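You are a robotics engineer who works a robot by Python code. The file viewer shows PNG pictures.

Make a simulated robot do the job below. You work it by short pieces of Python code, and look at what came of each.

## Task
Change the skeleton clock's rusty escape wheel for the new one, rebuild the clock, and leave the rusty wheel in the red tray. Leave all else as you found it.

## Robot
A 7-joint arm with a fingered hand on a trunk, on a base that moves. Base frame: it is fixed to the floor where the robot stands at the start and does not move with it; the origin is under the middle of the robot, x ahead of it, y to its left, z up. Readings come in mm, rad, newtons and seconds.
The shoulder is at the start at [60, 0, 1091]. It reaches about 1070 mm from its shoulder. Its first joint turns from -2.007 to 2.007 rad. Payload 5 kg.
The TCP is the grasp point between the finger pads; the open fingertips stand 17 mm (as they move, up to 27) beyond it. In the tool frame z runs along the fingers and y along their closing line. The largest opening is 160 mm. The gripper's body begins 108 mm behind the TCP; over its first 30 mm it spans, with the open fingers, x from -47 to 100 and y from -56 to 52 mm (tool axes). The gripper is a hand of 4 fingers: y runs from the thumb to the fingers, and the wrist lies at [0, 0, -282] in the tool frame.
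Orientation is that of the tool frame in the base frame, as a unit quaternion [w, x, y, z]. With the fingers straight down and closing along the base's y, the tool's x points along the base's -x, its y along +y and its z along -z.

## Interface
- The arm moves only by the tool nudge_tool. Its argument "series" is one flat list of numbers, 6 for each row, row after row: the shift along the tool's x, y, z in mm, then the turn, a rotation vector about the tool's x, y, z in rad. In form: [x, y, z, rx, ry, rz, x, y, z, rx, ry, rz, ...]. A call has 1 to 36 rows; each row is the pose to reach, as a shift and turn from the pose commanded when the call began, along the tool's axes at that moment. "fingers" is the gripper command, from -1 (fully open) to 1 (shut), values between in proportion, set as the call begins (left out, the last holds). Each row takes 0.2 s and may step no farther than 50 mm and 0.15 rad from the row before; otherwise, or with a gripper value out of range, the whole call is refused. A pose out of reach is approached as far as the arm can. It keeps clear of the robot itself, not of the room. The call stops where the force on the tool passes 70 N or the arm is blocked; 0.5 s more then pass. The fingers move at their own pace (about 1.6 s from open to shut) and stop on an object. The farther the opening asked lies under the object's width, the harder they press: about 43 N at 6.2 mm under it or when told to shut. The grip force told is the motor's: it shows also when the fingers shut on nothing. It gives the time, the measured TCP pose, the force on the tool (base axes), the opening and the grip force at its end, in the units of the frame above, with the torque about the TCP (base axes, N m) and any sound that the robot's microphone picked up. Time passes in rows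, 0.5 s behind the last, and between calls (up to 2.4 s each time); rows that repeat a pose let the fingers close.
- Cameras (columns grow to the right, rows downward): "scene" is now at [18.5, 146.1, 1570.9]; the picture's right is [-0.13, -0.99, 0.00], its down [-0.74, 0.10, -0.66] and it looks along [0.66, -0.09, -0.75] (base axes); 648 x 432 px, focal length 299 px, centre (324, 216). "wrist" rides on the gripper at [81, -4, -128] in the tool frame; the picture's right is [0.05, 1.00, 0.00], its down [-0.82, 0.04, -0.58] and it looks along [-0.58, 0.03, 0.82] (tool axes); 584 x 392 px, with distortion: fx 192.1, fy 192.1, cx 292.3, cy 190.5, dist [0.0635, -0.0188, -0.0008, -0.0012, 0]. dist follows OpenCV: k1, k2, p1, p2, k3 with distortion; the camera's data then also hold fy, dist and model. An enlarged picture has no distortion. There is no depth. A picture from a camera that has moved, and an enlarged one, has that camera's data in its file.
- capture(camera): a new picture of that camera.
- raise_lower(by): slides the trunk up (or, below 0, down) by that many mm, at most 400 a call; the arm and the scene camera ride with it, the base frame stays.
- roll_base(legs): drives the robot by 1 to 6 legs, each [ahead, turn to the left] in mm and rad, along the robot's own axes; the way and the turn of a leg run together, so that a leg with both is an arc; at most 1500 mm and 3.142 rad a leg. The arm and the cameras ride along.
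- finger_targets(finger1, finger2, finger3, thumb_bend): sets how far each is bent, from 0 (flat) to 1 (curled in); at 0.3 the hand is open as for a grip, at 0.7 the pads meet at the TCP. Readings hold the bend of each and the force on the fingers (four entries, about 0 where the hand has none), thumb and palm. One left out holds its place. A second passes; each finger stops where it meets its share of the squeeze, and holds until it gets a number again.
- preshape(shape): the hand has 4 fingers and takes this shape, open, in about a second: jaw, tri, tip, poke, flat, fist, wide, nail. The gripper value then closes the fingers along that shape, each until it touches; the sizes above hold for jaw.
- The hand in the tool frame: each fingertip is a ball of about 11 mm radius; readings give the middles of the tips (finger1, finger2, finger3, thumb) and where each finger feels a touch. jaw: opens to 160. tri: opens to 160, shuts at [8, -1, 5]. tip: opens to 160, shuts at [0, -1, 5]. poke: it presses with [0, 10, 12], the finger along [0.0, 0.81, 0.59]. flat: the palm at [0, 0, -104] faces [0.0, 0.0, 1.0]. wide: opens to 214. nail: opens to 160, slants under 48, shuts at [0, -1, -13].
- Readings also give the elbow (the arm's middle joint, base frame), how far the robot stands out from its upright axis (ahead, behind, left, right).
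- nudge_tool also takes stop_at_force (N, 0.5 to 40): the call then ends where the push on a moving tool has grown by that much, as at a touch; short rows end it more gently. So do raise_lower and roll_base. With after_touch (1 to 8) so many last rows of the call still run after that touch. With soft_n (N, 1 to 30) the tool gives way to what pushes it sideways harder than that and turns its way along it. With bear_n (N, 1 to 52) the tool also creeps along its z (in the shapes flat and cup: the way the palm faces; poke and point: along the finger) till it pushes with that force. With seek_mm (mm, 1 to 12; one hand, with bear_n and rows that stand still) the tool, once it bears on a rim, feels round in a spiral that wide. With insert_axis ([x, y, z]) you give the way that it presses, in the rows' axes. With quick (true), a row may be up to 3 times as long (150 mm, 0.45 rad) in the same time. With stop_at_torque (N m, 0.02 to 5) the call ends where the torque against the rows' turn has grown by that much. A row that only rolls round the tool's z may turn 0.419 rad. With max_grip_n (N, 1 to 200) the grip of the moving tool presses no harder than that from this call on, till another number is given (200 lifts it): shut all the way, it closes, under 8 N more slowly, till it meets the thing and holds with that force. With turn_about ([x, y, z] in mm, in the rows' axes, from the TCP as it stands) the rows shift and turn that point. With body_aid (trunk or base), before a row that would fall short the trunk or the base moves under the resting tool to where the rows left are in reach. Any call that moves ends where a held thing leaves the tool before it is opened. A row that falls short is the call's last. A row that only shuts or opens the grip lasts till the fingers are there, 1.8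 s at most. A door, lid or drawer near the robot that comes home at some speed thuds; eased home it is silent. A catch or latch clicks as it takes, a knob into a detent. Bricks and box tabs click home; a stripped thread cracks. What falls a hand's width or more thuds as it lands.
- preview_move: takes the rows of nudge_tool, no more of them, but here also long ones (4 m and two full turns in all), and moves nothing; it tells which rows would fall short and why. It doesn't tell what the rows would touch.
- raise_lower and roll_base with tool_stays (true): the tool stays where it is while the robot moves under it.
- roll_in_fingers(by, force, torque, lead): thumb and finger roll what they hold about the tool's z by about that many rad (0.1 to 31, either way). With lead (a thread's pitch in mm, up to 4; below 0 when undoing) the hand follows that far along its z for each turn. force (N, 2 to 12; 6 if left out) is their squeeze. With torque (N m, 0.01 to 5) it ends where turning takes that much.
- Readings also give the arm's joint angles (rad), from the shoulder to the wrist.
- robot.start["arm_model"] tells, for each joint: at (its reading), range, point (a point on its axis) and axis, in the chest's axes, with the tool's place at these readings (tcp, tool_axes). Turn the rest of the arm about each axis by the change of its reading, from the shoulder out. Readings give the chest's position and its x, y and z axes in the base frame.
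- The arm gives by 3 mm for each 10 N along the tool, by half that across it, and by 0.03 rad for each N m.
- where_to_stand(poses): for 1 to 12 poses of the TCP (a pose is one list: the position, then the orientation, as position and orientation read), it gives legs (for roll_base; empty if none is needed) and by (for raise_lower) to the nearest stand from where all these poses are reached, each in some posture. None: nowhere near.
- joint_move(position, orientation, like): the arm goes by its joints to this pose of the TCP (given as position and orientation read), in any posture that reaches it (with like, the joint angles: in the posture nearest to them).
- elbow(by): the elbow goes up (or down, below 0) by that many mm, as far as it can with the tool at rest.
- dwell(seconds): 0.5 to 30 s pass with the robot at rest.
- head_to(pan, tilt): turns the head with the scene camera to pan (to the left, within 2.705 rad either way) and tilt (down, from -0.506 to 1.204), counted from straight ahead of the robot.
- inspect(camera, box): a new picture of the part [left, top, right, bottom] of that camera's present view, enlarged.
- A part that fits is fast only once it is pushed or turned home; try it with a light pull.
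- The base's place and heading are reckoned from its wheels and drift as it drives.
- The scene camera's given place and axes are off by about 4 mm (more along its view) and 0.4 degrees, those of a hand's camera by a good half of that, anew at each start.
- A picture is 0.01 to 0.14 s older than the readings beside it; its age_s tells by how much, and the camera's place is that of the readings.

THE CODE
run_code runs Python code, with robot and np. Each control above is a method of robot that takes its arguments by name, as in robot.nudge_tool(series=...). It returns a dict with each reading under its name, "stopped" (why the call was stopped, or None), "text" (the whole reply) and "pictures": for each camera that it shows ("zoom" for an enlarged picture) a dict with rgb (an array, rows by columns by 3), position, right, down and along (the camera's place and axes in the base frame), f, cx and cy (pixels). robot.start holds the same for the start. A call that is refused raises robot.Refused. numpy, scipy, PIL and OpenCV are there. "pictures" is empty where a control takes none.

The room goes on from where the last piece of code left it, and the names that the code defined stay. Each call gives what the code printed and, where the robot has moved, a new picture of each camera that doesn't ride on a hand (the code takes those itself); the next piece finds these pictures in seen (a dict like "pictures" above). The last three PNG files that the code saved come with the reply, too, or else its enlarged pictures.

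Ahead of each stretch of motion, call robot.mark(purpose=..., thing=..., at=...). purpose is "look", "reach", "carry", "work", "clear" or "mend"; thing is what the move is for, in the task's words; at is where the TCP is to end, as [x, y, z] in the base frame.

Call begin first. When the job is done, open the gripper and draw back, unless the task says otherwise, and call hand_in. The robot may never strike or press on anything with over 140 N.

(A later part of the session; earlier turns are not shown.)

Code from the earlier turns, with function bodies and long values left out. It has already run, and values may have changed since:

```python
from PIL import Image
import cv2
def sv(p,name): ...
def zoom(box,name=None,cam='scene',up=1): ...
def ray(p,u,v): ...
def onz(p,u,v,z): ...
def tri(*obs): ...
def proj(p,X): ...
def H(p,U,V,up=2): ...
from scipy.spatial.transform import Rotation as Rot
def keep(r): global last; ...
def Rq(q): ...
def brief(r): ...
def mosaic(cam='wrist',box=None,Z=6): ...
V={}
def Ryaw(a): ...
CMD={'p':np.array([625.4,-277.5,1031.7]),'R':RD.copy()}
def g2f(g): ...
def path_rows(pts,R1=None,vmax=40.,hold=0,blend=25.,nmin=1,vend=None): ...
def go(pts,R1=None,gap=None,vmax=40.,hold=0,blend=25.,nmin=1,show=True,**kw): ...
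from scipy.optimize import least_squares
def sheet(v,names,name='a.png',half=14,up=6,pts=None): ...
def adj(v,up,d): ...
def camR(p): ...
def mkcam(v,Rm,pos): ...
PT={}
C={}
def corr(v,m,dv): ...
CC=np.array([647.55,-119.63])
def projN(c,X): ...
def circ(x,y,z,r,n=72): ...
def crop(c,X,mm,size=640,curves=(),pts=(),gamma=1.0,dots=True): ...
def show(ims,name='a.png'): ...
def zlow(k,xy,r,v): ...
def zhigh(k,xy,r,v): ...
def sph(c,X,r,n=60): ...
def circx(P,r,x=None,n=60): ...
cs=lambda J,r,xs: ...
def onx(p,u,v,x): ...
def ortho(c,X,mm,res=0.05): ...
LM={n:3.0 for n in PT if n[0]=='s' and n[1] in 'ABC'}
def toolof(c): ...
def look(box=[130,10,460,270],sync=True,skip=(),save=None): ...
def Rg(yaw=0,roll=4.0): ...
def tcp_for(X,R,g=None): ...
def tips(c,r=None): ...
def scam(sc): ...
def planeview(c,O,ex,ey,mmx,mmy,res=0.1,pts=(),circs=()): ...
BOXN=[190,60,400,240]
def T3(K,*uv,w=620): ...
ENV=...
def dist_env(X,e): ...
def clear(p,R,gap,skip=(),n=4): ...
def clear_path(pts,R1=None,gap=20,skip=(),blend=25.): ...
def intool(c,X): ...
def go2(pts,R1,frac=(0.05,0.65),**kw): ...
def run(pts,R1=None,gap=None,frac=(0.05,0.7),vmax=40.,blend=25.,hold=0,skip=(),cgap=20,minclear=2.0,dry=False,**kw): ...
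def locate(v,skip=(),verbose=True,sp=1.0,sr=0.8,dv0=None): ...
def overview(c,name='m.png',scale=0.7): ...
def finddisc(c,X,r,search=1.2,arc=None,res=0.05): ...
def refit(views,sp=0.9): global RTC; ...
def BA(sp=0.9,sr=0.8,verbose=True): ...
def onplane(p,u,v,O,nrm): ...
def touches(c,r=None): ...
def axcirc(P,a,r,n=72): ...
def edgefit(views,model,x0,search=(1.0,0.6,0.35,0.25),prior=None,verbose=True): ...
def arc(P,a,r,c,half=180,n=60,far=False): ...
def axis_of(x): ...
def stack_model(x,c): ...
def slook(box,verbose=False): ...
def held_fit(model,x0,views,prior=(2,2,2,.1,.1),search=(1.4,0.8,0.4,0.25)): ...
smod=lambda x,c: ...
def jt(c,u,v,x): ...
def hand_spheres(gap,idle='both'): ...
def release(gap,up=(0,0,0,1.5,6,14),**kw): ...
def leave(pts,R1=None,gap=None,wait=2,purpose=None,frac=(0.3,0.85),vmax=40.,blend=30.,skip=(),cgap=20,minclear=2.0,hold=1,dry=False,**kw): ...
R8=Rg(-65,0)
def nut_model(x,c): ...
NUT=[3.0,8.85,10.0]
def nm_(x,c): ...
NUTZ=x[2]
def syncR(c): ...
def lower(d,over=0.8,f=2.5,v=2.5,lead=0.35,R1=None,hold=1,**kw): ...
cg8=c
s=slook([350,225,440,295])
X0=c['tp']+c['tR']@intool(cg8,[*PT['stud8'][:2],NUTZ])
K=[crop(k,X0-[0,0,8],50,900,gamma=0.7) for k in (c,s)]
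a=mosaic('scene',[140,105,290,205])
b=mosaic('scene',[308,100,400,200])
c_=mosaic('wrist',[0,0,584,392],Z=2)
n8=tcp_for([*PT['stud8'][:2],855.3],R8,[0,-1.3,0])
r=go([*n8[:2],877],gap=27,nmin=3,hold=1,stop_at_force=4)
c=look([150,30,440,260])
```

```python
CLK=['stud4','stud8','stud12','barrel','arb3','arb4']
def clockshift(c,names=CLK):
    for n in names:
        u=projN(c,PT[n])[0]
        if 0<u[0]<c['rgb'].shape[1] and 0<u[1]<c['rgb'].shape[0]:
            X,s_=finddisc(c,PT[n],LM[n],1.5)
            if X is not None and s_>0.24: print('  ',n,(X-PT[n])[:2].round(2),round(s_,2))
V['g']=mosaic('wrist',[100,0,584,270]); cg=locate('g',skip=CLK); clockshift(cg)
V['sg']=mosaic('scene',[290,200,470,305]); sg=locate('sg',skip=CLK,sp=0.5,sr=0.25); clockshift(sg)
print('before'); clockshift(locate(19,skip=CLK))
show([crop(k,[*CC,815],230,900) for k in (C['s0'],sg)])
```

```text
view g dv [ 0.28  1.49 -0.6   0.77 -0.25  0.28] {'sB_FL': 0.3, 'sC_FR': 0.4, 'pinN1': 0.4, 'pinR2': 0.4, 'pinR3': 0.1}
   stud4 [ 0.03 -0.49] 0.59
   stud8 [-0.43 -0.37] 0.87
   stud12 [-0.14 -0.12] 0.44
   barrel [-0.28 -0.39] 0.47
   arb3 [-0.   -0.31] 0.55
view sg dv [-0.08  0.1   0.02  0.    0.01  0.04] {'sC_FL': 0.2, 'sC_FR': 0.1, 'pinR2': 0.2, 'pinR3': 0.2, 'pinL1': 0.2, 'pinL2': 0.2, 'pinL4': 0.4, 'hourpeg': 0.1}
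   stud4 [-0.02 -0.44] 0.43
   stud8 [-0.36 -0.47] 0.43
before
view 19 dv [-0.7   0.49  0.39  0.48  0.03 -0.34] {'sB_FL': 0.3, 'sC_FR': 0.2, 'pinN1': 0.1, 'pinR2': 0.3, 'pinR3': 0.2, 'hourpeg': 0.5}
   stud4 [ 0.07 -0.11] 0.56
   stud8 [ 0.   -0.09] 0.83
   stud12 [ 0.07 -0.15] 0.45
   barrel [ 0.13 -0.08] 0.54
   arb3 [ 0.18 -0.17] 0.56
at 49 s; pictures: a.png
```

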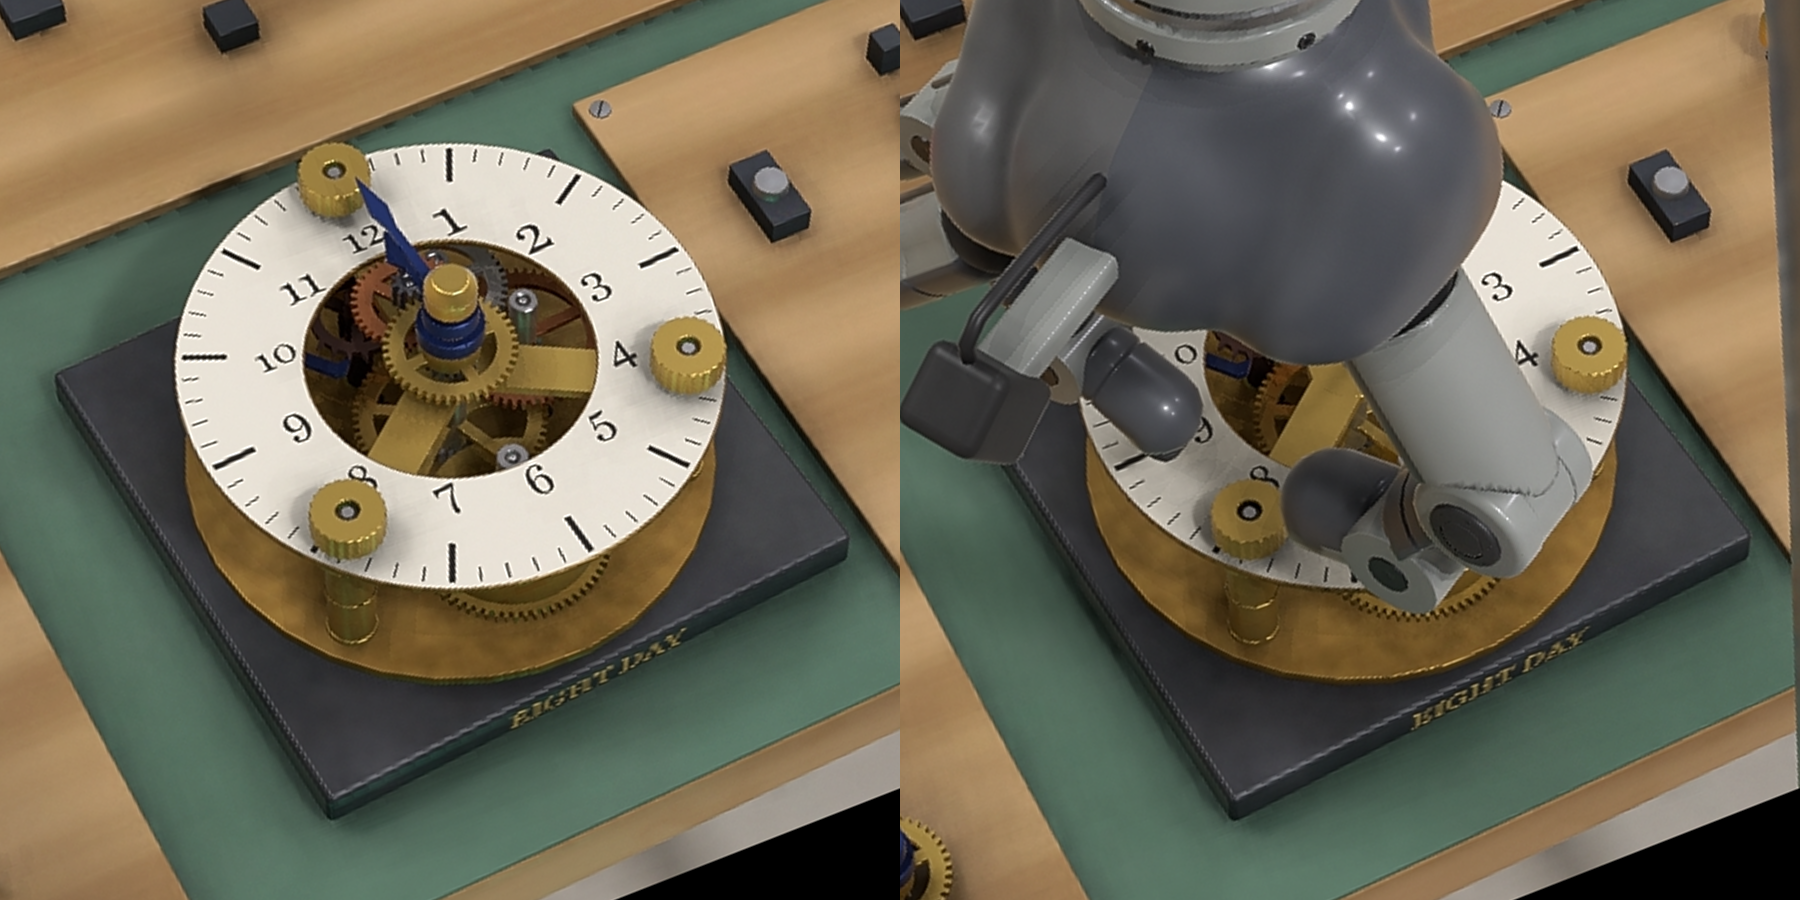

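```python
CK0={n:PT[n].copy() for n in CLK+[k for k in PT if k[0]=='t']}; CK0['CC']=np.r_[CC,0]; CC0=CC.copy(); CP=np.zeros(3)
def ck(X,cp=None):
    cp=CP if cp is None else cp; X=np.array(X,float); a=cp[2]; d=X[:2]-CC0
    return np.r_[CC0+cp[:2]+np.array([np.cos(a)*d[0]-np.sin(a)*d[1],np.sin(a)*d[0]+np.cos(a)*d[1]]),X[2:]]
def unck(X):
    X=np.array(X,float); a=-CP[2]; d=X[:2]-CC0-CP[:2]
    return np.r_[CC0+np.array([np.cos(a)*d[0]-np.sin(a)*d[1],np.sin(a)*d[0]+np.cos(a)*d[1]]),X[2:]]
def setclock(cp):
    global CP,CC
    CP=np.array(cp,float)
    for n in CK0:
        if n!='CC': PT[n]=ck(CK0[n])
    CC=ck(CK0['CC'])[:2]
def fitclock(views,search=1.5):
    O=[]
    for c in views:
        for n in CLK:
            if n not in LM: continue
            u=projN(c,PT[n])[0]
            if 0<u[0]<c['rgb'].shape[1] and 0<u[1]<c['rgb'].shape[0]:
                X,s_=finddisc(c,PT[n],LM[n],search)
                if X is not None and s_>0.3: O.append((n,X))
    f=lambda cp:np.r_[np.concatenate([(ck(CK0[n],cp)-X)[:2] for n,X in O])/0.08,(cp-CP)/[3,3,0.05]]
    s_=least_squares(f,CP,loss='soft_l1'); setclock(s_.x); print('clock pose',CP.round(4),'from',[n for n,_ in O],'rms',(np.sqrt((s_.fun[:-3]**2).mean())*0.08).round(2))
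fitclock([cg,sg]); c=cg; CMD['p']=c['tp'].copy(); syncR(c)
n8=tcp_for([*PT['stud8'][:2],855.4],R8,[0,-1.3,0])
r=lower(n8-c['tp'],over=0,f=3,v=5,R1=R8)
r=go(CMD['p'],hold=4,fingers=1,max_grip_n=14)
c=look(BOXN); print(touches(c)); cA=c
show([crop(c,PT['stud8'],40,800,gamma=0.7)])
```

```text
clock pose [-0.1816 -0.3201  0.0039] from ['stud4', 'stud8', 'stud12', 'barrel', 'arb3', 'stud4', 'stud8'] rms 0.05
stopped: None | t=50.3 position=[615.6, -73.9, 856.8] orientation=[0.002, 0.537, 0.844, 0.0] force=[0.4, -0.1, 0.1] wrist_torque=[-0.01, -0.05, 0.0] finger_gap=26.0 grasp_force=0.0 finger forces=[0.0, 0.0, 0.1, 0.0, 0.0, 0.0] fingertips=[[30.4, 123.1, -13.1], [1.0, 24.6, -11.9], [-29.3, 122.8, -13.1], [0.2, -26.3, -14.2]]
   > joints allow a turn about the tool's z of: [5.76, -2.967]
stopped: None | t=52.2 position=[615.8, -73.8, 857.1] orientation=[0.002, 0.537, 0.844, 0.0] force=[0.4, -1.0, 1.0] wrist_torque=[-0.03, 0.01, 0.03] finger_gap=11.7 grasp_force=14.6 finger forces=[0.0, 11.5, 0.0, 0.0, 10.8, 0.0] fingertips=[[29.7, 104.6, 0.3], [0.0, 15.5, -11.7], [-30.8, 103.6, 0.9], [-0.1, -19.8, -13.5]]
   > mean force: [0.54, 0.02, 0.27]
   > touch: [-, [0.1, 6.7, -11.7], -, [1.2, -11.0, -10.5]]
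   > joints allow a turn about the tool's z of: [5.76, -2.967]
view 26 dv [-0.4   0.73 -1.19  0.08 -0.    0.16] {'stud8': 0.3, 'barrel': 0.3}
tool [616.68 -72.26 855.33] cmd [615.62 -71.51 855.4 ] rot err mrad [-2.5 -1.5  2.4]
[[622.7, -69.3, 867.0], [606.2, -75.8, 865.8]]
at 52 s; pictures: scene, a.png
```

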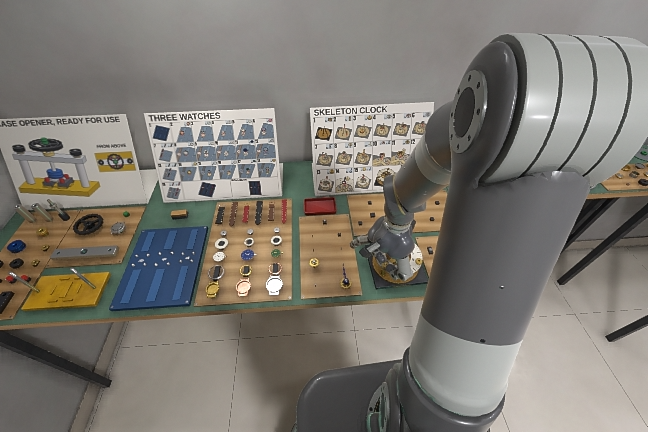

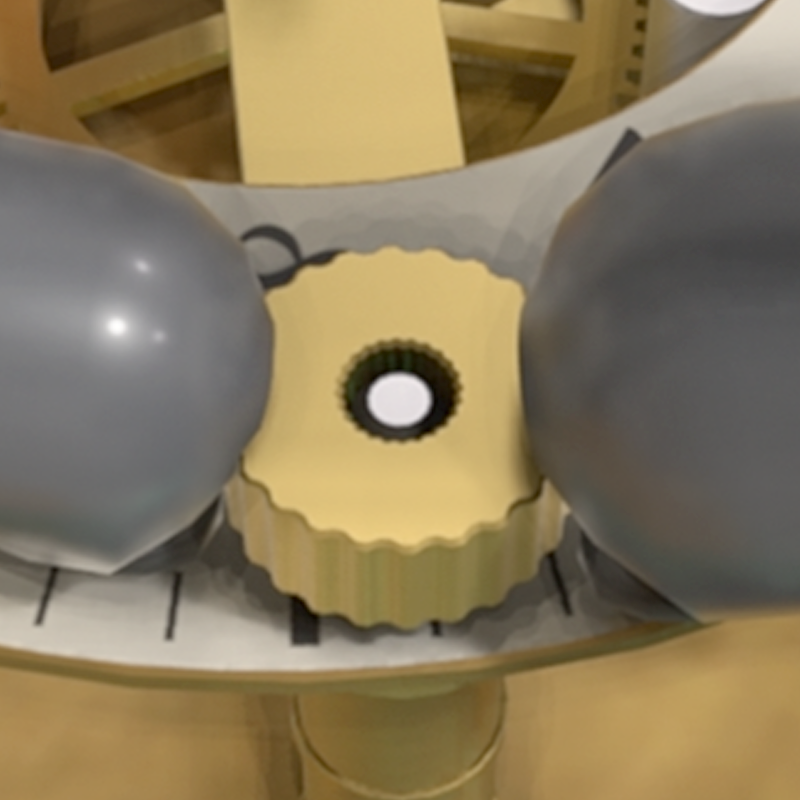

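```python
def twist(deg,X,step=0.07,dz=0,hold=2,**kw):
    """turn about the upright line through X; positive is anticlockwise from above"""
    a=np.radians(deg); n=int(np.ceil(abs(a)/step)); rows=[]; X=np.array(X,float)
    for t in np.arange(1,n+1)/n:
        Rz=Rot.from_euler('z',a*t).as_matrix(); p=X+Rz@(CMD['p']-X)+[0,0,dz*t]; R=Rz@CMD['R']
        rows.append(np.r_[CMD['R'].T@(p-CMD['p']),CMD['R'].T@np.array([0,0,a*t])])
    rows+=rows[-1:]*hold
    r=keep(robot.nudge_tool(series=[float(x) for x in np.ravel(rows)],**kw)); CMD['p']=p; CMD['R']=R; brief(r); return r
print(intool(c,PT['stud8']))
robot.mark(purpose='work',thing='nut at 8',at=n8.round().tolist())
r=twist(37.5,PT['stud8'],stop_at_torque=0.15)
c=look([150,30,440,260]); syncR(c); print(touches(c)); cB=c; clockshift(c)
def nutfit(views,X0,prior=(1,1,1.5)):
    return edgefit(views,lambda x,k:nut_model(np.r_[x,0,0],k)[:2],X0,prior=prior)
def topview(c,X,mm=24,res=0.03):
    im,_=ortho(c,X,mm,res); return im
Xn=np.r_[PT['stud8'][:2],NUTZ]
show([crop(c,PT['stud8'],40,800,gamma=0.7)['im'],topview(cA,Xn),topview(cB,Xn)])
```

```text
[  1.10305418  -1.94266858 -10.31744404]
stopped: None | t=54.8 position=[614.7, -70.6, 858.5] orientation=[0.001, 0.237, 0.971, 0.001] force=[0.1, -0.9, 3.6] wrist_torque=[0.0, 0.04, -0.01] finger_gap=10.3 grasp_force=14.5 finger forces=[0.0, 11.3, 0.1, 0.0, 12.0, 0.0] fingertips=[[30.4, 94.6, 3.9], [-0.1, 14.3, -12.8], [-29.9, 94.7, 4.0], [-0.3, -20.2, -14.6]]
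   > mean force: [0.89, -0.41, 2.35]
   > touch: [-, [-0.6, 5.4, -8.8], -, [1.2, -10.1, -9.5]]
   > joints allow a turn about the tool's z of: [6.283, -2.269]
view 27 dv [-0.2   0.23 -0.32  0.21  0.32  0.03] {'sB_FL': 0.2, 'sC_FR': 0.4, 'pinR2': 0.2, 'pinR3': 0.3, 'stud8': 0.3, 'arb3': 0.4}
tool [615.41 -70.03 856.68] cmd [616.34 -70.86 855.33] rot err mrad [ 2.2 -2.4  1.4]
[[618.4, -65.5, 865.5], [609.7, -78.5, 866.1]]
   stud8 [-0.03  0.02] 0.62
   arb3 [0.07 0.03] 0.51
at 55 s; pictures: scene
```

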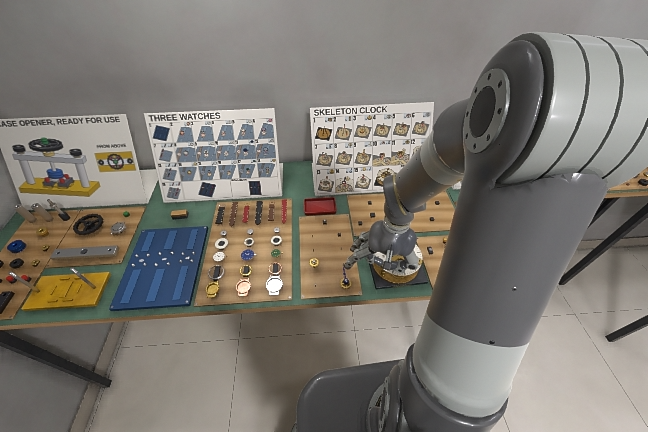

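```python
a=crop(cB,PT['stud8'],40,800,gamma=0.7)['im']; b=crop(cA,PT['stud8'],40,800,gamma=0.7)['im']; show([b,a],'a.png')
show([topview(k,Xn) for k in (cA,cB)],'b.png')
for k in (C[19],cA,cB):
    X,s_=finddisc(k,Xn,3.04,1.5); Y,_=finddisc(k,PT['stud8'],1.5,1.5); d=(X-Y)[:2]; vd=(Y-k['position']); h=np.linalg.norm(vd[:2]); print((X-Y).round(2),'nut top above 866.5 by',round(float(d@vd[:2]/h*(-vd[2]/h)),2))
```

```text
[ 0.02 -0.01  0.89] nut top above 866.5 by 0.03
[-0.01 -0.01  0.89] nut top above 866.5 by 0.01
[0.06 0.02 0.89] nut top above 866.5 by 0.07
at 55 s; pictures: a.png, b.png
```

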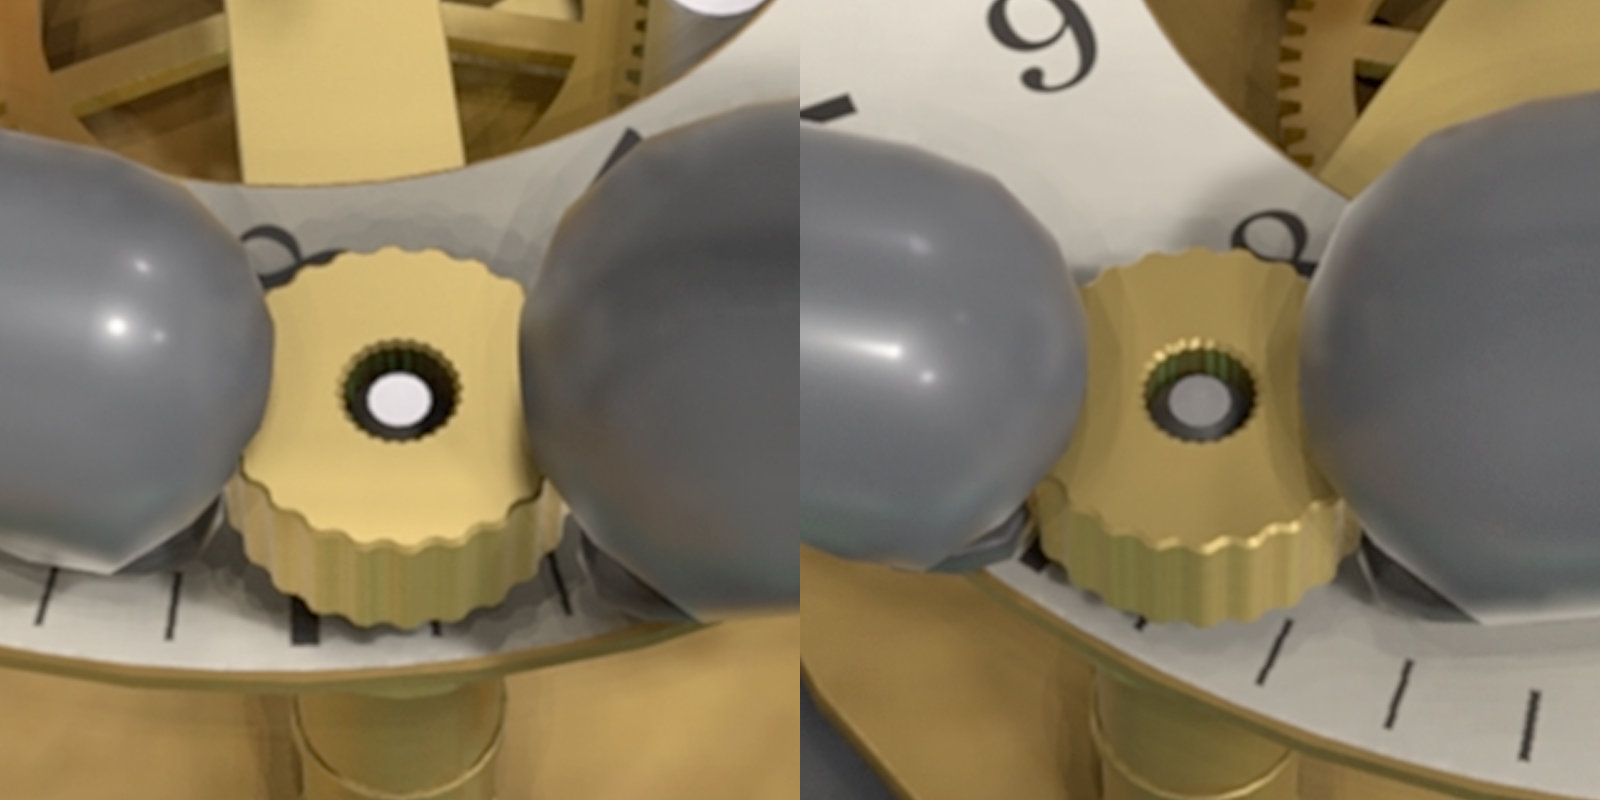

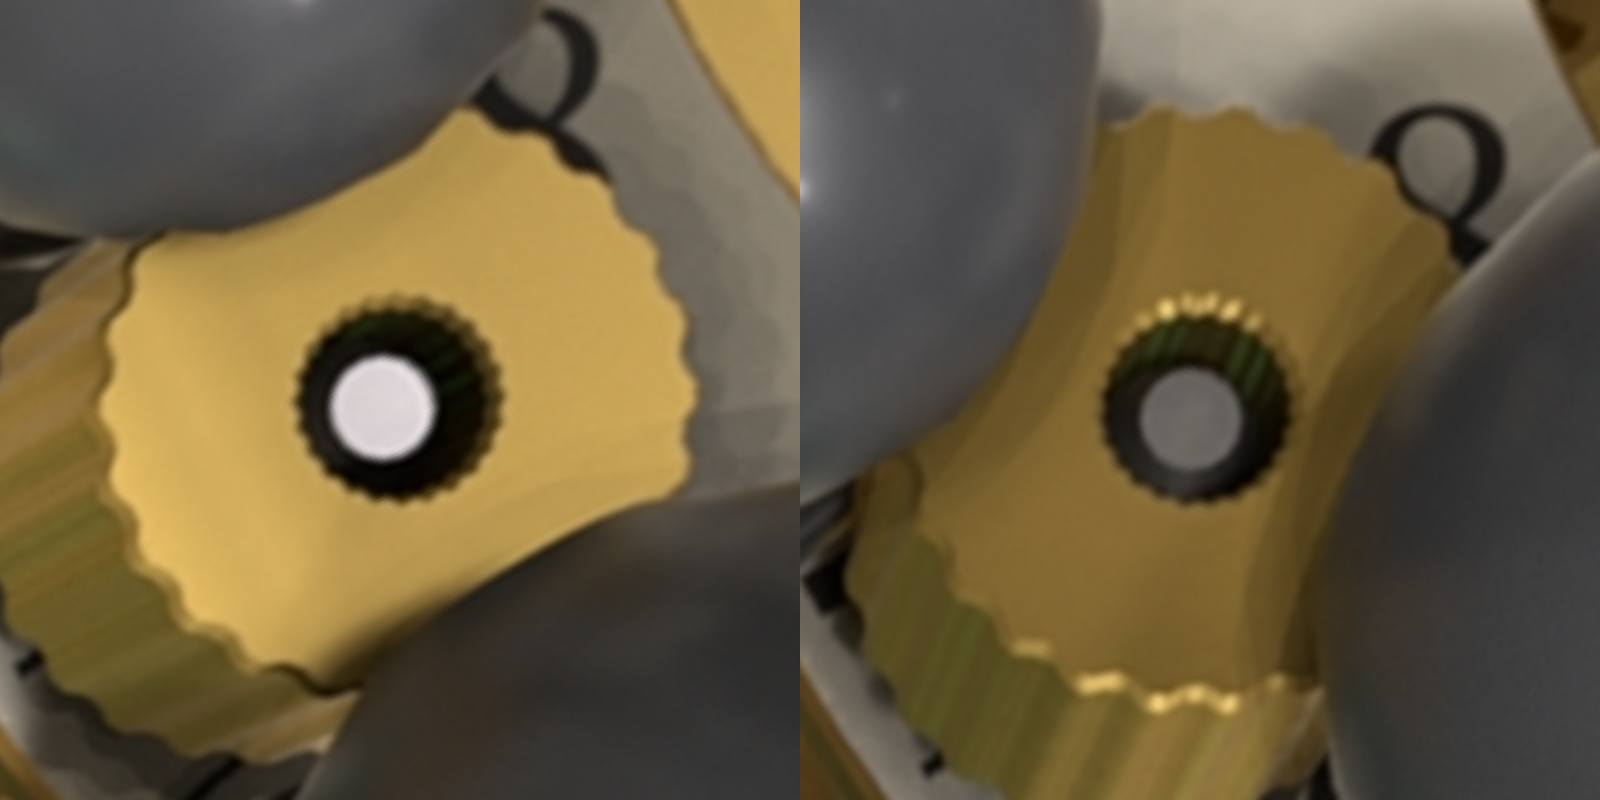

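```python
robot.mark(purpose='work',thing='nut at 8',at=n8.round().tolist())
r=keep(robot.roll_in_fingers(by=-6.3,force=6,lead=-0.7)); print(r['text'])
c=look([150,30,440,260]); syncR(c); print(touches(c)); clockshift(c)
def nutrise(k,stud):
    Xn=np.r_[PT[stud][:2],NUTZ]; out=None
    x=edgefit([k],lambda x,k_:nut_model(np.r_[Xn[:2],x[0],0,0],k_)[:2],[NUTZ+0.5],search=(1.5,0.8,0.4,0.25),prior=[5]); return x[0]
z=nutrise(c,'stud8'); print('nut top',z)
show([crop(c,PT['stud8'],50,900,nut_model(np.r_[Xn[:2],z,0,0],c),gamma=0.7)])
```

```text
t: 91.8
position: [613.4, -73.0, 868.5]
orientation: [-0.001, 0.916, -0.401, -0.003]
force: [0.4, 0.5, -0.1]
mean force: [0.04, 0.21, 0.0]
wrist_torque: [0.01, 0.0, 0.01]
finger_gap: 0.0
grasp_force: 6.2
shape: nail
bend: [0.27, 0.76, 0.26, 0.86]
finger forces: [0.1, 0.0, 0.1, 0.1, 0.1, 0.0]
fingertips: [[30.4, 94.6, 3.9], [-0.3, 7.5, -11.6], [-30.0, 94.8, 5.2], [-0.4, -12.5, -14.1]]
joint angles: [0.209, 0.244, 0.012, 2.316, -0.173, 0.682, 2.018]
elbow: [373.7, -24.5, 1456.6]
trunk travel left (down, up): [-700.0, 290.0]
robot x, y, heading: [184.4, 0.2, 0.0]
stands out: [516.0, 302.0, 345.0, 345.0]
chest position: [182.7, -0.4, 1090.6]
chest axes: [[1.0, 0.0, 0.0], [0.0, 1.0, 0.0], [0.0, 0.0, 1.0]]
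head pan, tilt: [-0.131, 0.848]
fingers rolled: -3.403
strokes: 4
stopped: the grip shut on nothing
view 28 dv [-0.15  1.29  0.84  0.01 -0.25 -0.3 ] {'sC_FR': 0.4, 'pinR3': 0.2, 'stud4': 0.1}
tool [614.4  -71.98 866.69] cmd [615.41 -70.03 856.68] rot err mrad [   5.    -9.9 2796.7]
[]
edgefit [866.899] inliers 7 of 151
nut top 866.8991936138656
at 92 s; pictures: scene, a.png
```

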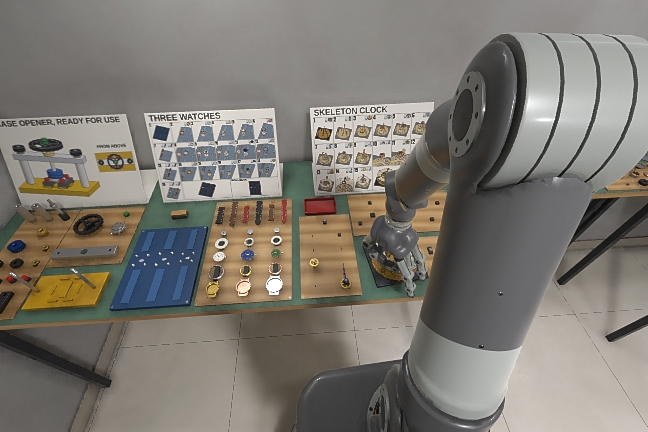

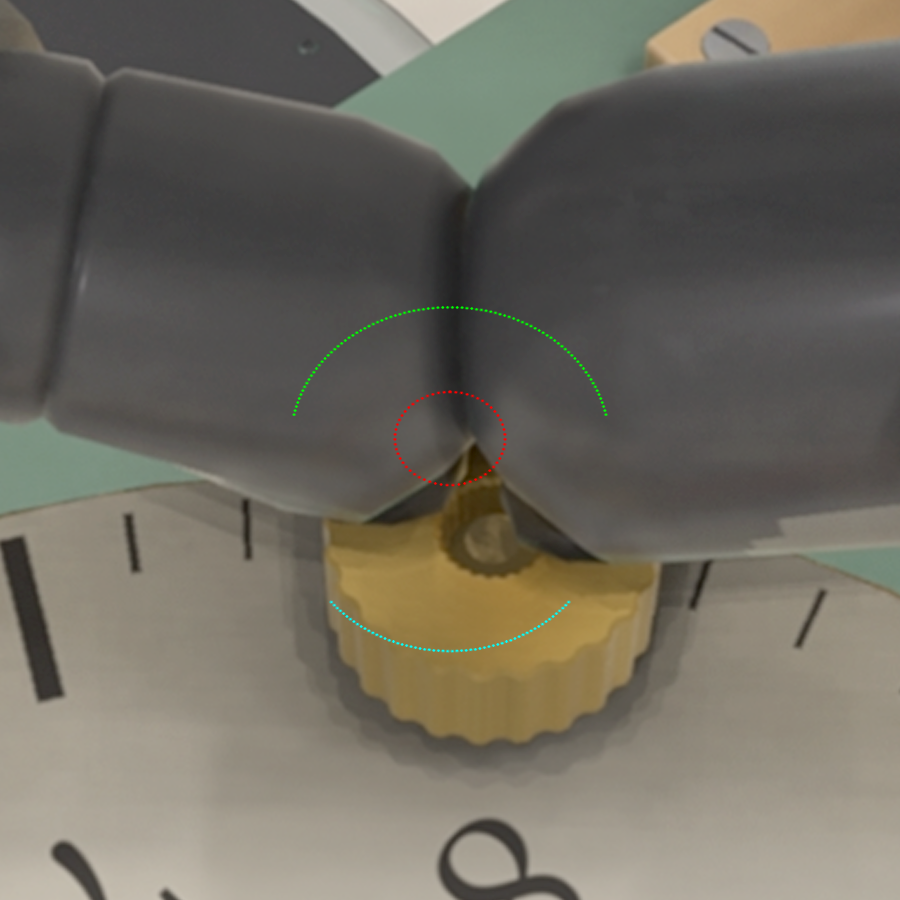

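```python
V['g2']=mosaic('wrist',[60,0,524,290]); cg=locate('g2',skip=CLK); 
V['sg2']=mosaic('scene',[290,195,470,305]); sg=locate('sg2',skip=CLK,sp=0.5,sr=0.25)
overview(cg,'m.png',0.6); Image.fromarray(cv2.resize(sg['rgb'],None,fx=1.5,fy=1.5,interpolation=cv2.INTER_CUBIC)).save('a.png')
```

```text
view g2 dv [-0.17  1.57  0.64 -0.33 -0.35 -0.25] {'sA_FL': 0.2, 'sB_FL': 0.4, 'sC_FR': 0.5, 'pinN1': 0.3, 'pinR2': 0.1, 'pinR3': 0.2, 'pinL2': 0.5}
view sg2 dv [-0.13  0.16  0.01  0.02  0.02  0.05] {'sC_FL': 0.1, 'sC_FR': 0.2, 'pinR2': 0.2, 'pinR3': 0.2, 'pinL1': 0.2, 'pinL2': 0.2, 'pinL4': 0.3, 'hourpeg': 0.2}
at 92 s; pictures: m.png, a.png
```

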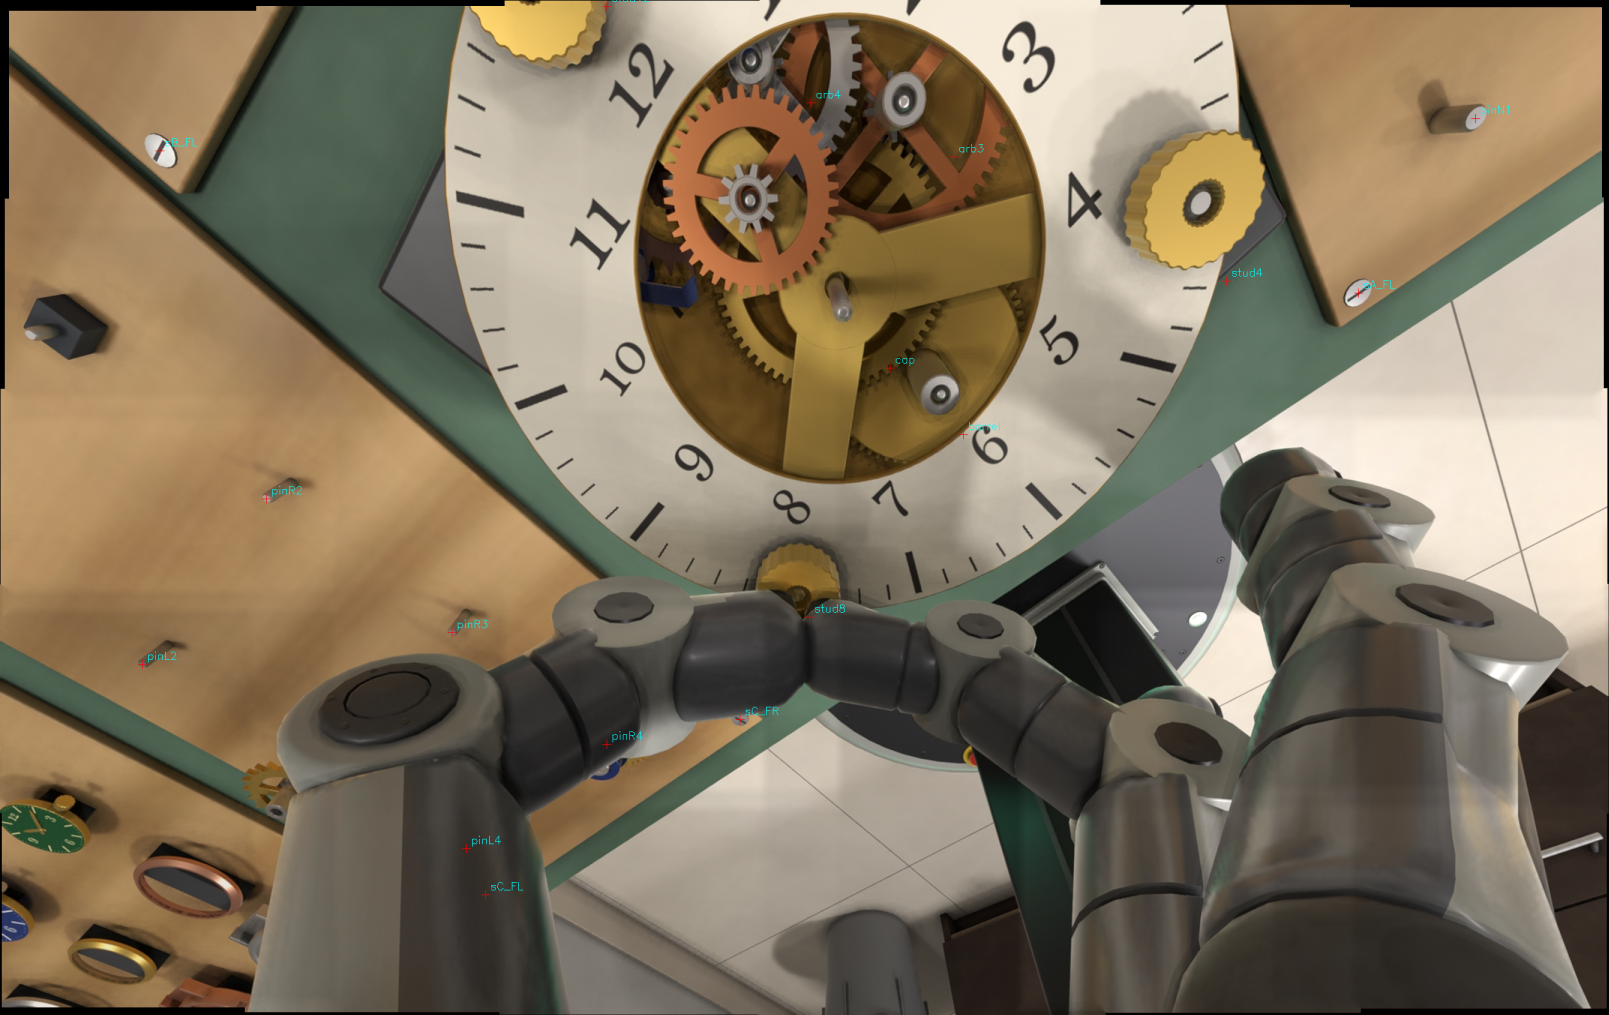

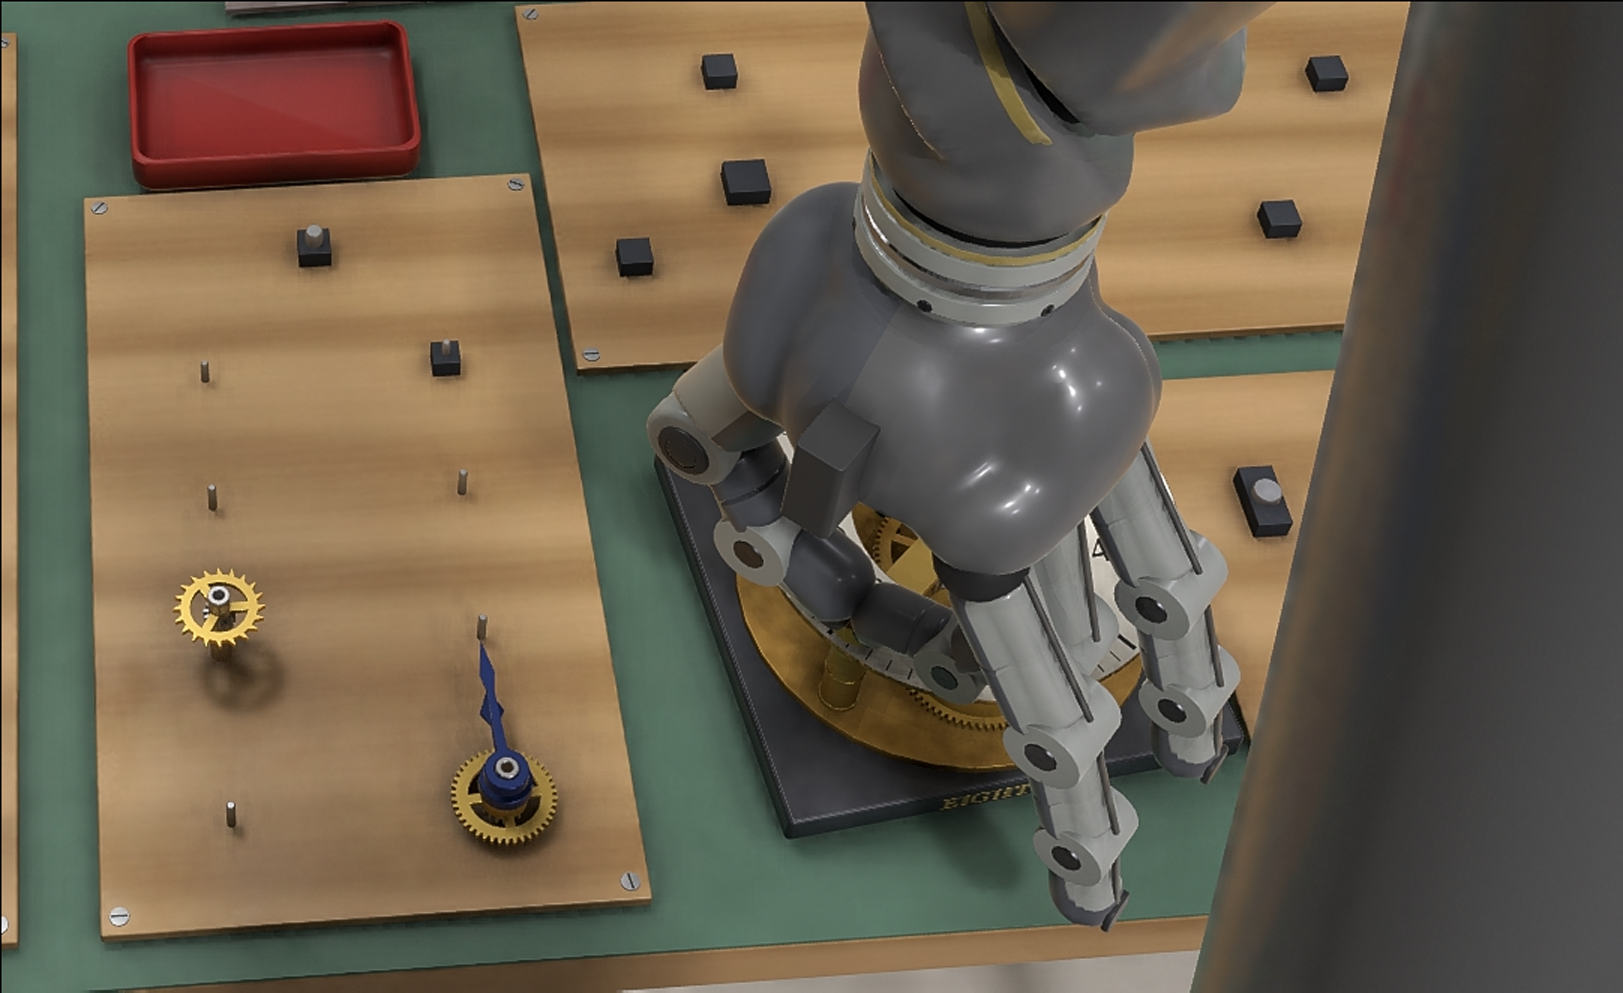

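```python
k=1/0.6
P_={'stud4':(1200,203),'barrel':(940,394),'arb3':(904,101),'arb4':(751,61)}
O=[(n,onz(cg,u*k,v*k,PT[n][2])) for n,(u,v) in P_.items()]
s_=least_squares(lambda cp:np.concatenate([(ck(CK0[n],cp)-X)[:2] for n,X in O]),CP); print(s_.x,s_.fun.round(2)); setclock(s_.x)
fitclock([cg]); print(np.degrees(CP[2]),CC); clockshift(cg)
Xn=np.r_[PT['stud8'][:2],NUTZ]
z4=nutrise(cg,'stud4')
x=edgefit([cg],lambda x,k_:[arc(np.r_[Xn[:2],x[0]],[0,0,1],NUT[1],k_,55),arc(np.r_[Xn[:2],x[0]-NUT[2]],[0,0,1],NUT[1],k_,55)],[NUTZ],search=(1.5,0.8,0.4,0.25),prior=[5])
show([crop(cg,PT['stud8'],36,900,nut_model(np.r_[Xn,0,0],cg)+[arc(Xn,[0,0,1],NUT[1],cg,55),circ(*PT['stud8'],1.5)],gamma=0.55),crop(cg,PT['stud4'],36,900,nut_model(np.r_[PT['stud4'][:2],NUTZ,0,0],cg),gamma=0.7)])
```

```text
[9.504203   0.39887639 0.08052274] [-0.01  0.02 -0.2  -0.04 -0.03  0.12  0.24 -0.1 ]
clock pose [9.5928 0.251  0.0766] from ['stud4', 'barrel', 'arb3'] rms 0.12
4.386201704061396 [ 657.14281154 -119.37895229]
   stud4 [-0.02 -0.09] 0.88
   stud8 [-0.57 -0.11] 0.24
   barrel [-0.05  0.25] 0.39
   arb3 [ 0.1  -0.02] 0.55
edgefit [866.802] inliers 87 of 151
edgefit [867.67] inliers 44 of 121
at 92 s; pictures: a.png
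```

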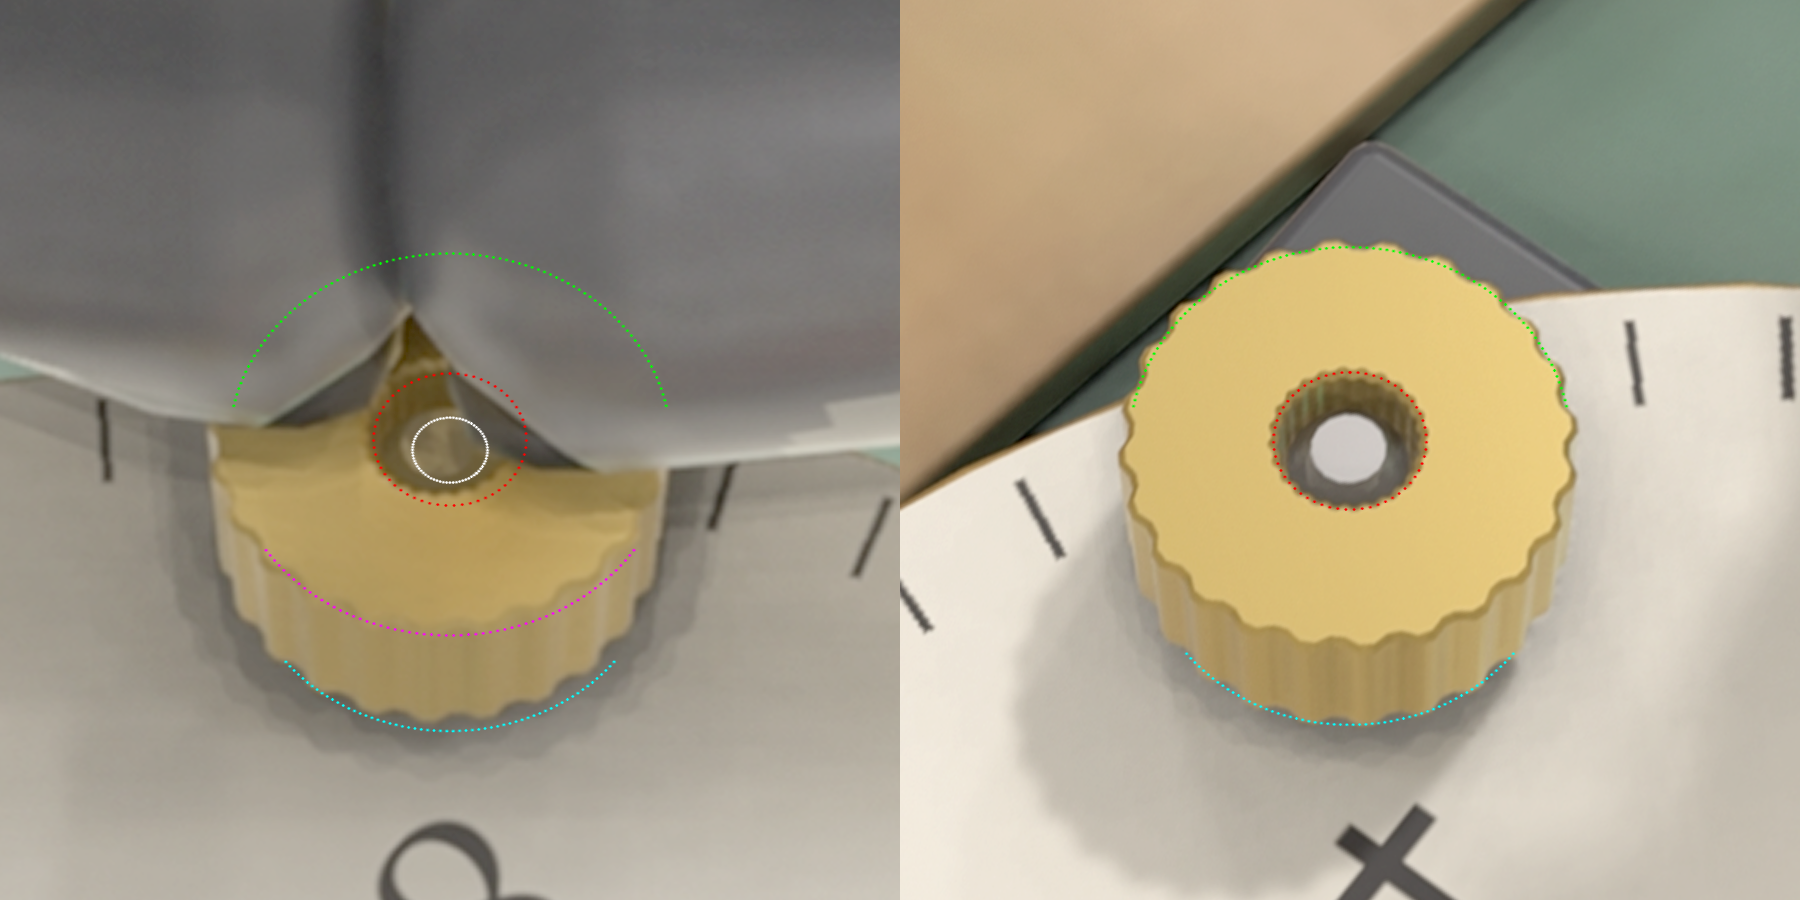

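```python
def clock_env():
    ENV['dial']=('cyl',*CC,67.8,850,855.7); ENV['plate']=('cyl',*CC,70,802,817); ENV['stack']=('cyl',*CC,2,850,881); ENV['base']=('cyl',*CC,100,800,813)
    for n in ('4','8','12'):
        if 'nut'+n in ENV: ENV['nut'+n]=('cyl',*PT['stud'+n][:2],9.3,802,868)
    ENV['mw']=('cyl',*ck([667.5,-120,0])[:2],5,850,867)
clock_env(); CMD['p']=cg['tp'].copy(); syncR(cg)
NG=np.array([0,-1.5,0]); R8=Rg(-66,0); n8=tcp_for([*PT['stud8'][:2],856.3],R8,NG)
robot.mark(purpose='mend',thing='nut at 8',at=n8.round().tolist())
r=go(CMD['p']+[0,0,28],gap=28,nmin=4)
r=run([[*n8[:2],895],[*n8[:2],880]],R8,frac=(0,0.8),cgap=28,skip=('nut8',),hold=1,blend=3)
c=look([130,10,460,270],skip=CLK); syncR(c); fitclock([c]); clockshift(c); z=nutrise(c,'stud8')
show([crop(c,PT['stud8'],40,800,nut_model(np.r_[PT['stud8'][:2],z,0,0],c),gamma=0.7),crop(c,[*CC,855],170,800)])
```

```text
stopped: None | t=92.9 position=[614.9, -73.4, 897.2] orientation=[-0.001, 0.916, -0.401, -0.003] force=[0.1, 1.5, 0.5] wrist_torque=[-0.05, 0.03, 0.0] finger_gap=25.5 grasp_force=0.0 finger forces=[0.0, 0.0, 0.0, 0.1, 0.0, 0.0] fingertips=[[30.0, 124.1, -14.4], [0.5, 25.7, -11.4], [-29.9, 125.2, -15.1], [-0.4, -26.9, -13.8]]
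   > joints allow a turn about the tool's z of: [1.047, -5.585]
31 rows; clearance [(('idle', 'nut12'), 2.0), (('idle', 'nut4'), 9.7), (('idle', 'dial'), 12.7), (('idle', 'mw'), 17.1)]
stopped: None | t=99.4 position=[622.9, -74.8, 882.1] orientation=[0.002, 0.546, 0.838, -0.003] force=[-0.9, 0.6, 1.1] wrist_torque=[-0.01, -0.05, -0.01] finger_gap=25.6 grasp_force=0.0 finger forces=[0.0, 0.0, 0.1, 0.1, 0.0, 0.1] fingertips=[[30.5, 124.4, -14.3], [0.5, 25.7, -11.4], [-29.9, 125.2, -15.1], [-0.4, -26.9, -13.8]]
   > joints allow a turn about the tool's z of: [5.934, -2.793]
view 29 dv [-0.73  0.41  0.52  0.42 -0.24  0.34] {'sB_FL': 0.1, 'sC_FR': 0.6, 'pinN1': 0.7, 'pinR2': 0.5, 'pinR3': 0.2, 'minpeg': 0.6, 'hourpeg': 0.7}
tool [622.51 -73.81 880.46] cmd [622.2 -73.4 880. ] rot err mrad [-8.5 -0.9 -2. ]
clock pose [9.4572 0.2831 0.0813] from ['stud4', 'stud8', 'stud12', 'barrel', 'arb3'] rms 0.13
   stud4 [-0.03 -0.1 ] 0.55
   stud8 [-0.15  0.11] 0.84
   stud12 [-0.01  0.  ] 0.45
   barrel [0.05 0.23] 0.55
   arb3 [ 0.14 -0.25] 0.38
edgefit [866.717] inliers 120 of 151
at 99 s; pictures: scene, a.png
```

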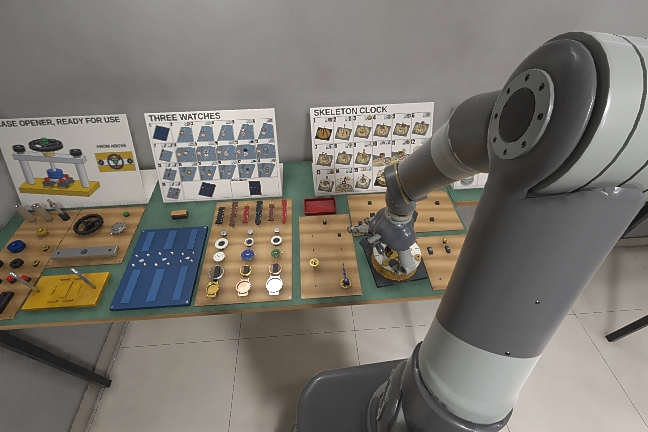

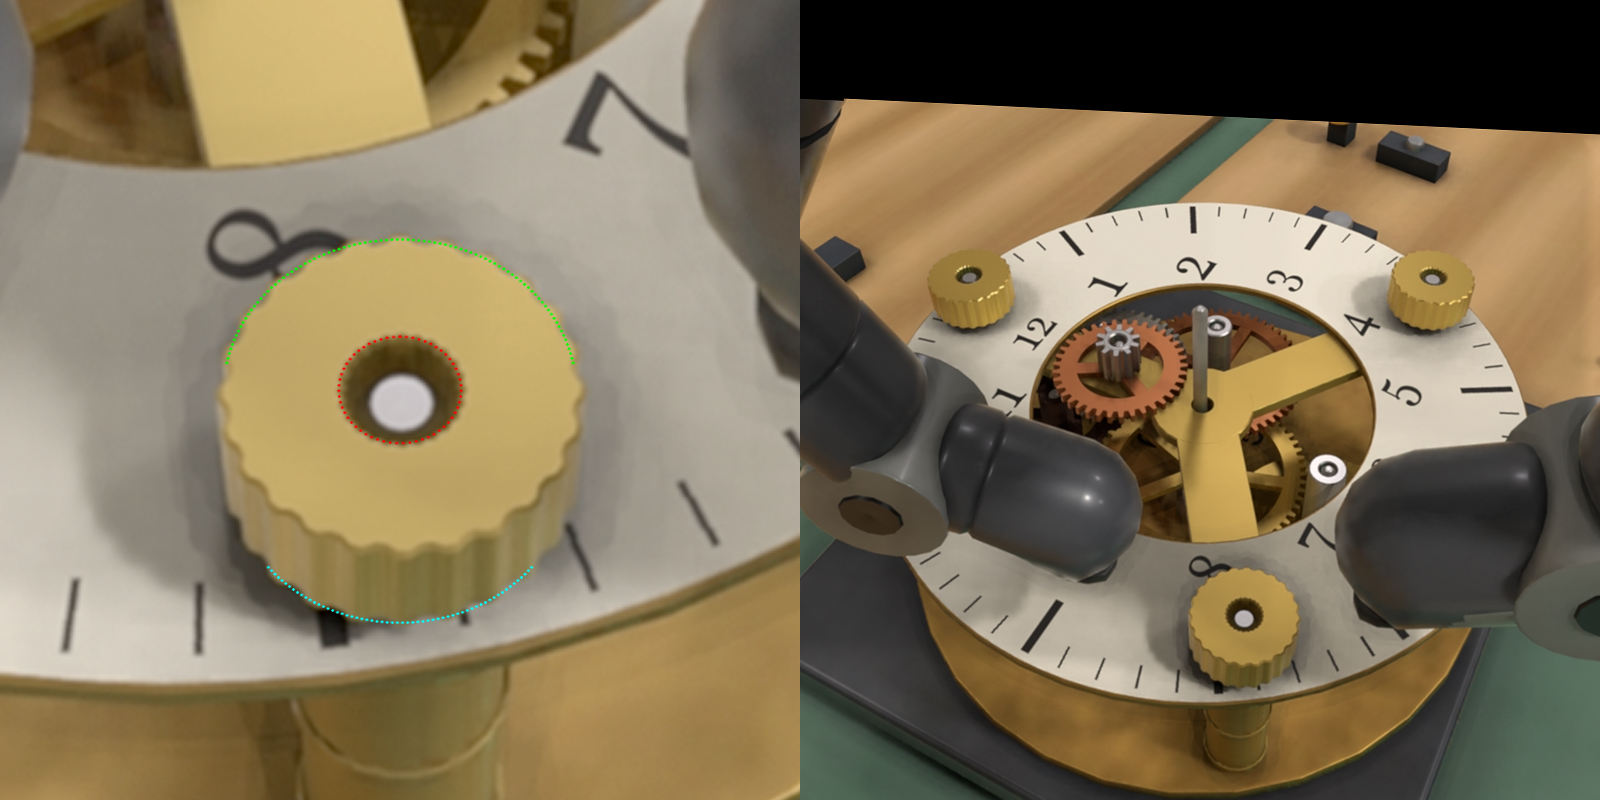

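```python
def rise(k,stud):
    Y,_=finddisc(k,PT[stud],1.5,1.2)
    if Y is None: return None
    x=edgefit([k],lambda x,k_:nut_model(np.r_[Y[:2],x[0],0,0],k_)[:2],[NUTZ+0.3],search=(1.5,0.8,0.4,0.25),prior=[5],verbose=False); return round(float(x[0]-NUTZ),2)
print([rise(k,'stud8') for k in (c,)],rise(c,'stud4'),rise(c,'stud12'))
cp_=CP.copy(); setclock([-0.1816,-0.3201,0.0039]); print([rise(k,'stud8') for k in (C[19],C['g'],cA,cB)]); setclock(cp_)
```

```text
[0.46] -0.03 -0.08
[0.02, 0.0, -0.0, 0.03]
at 99 s; pictures: none, as the robot has not moved
```

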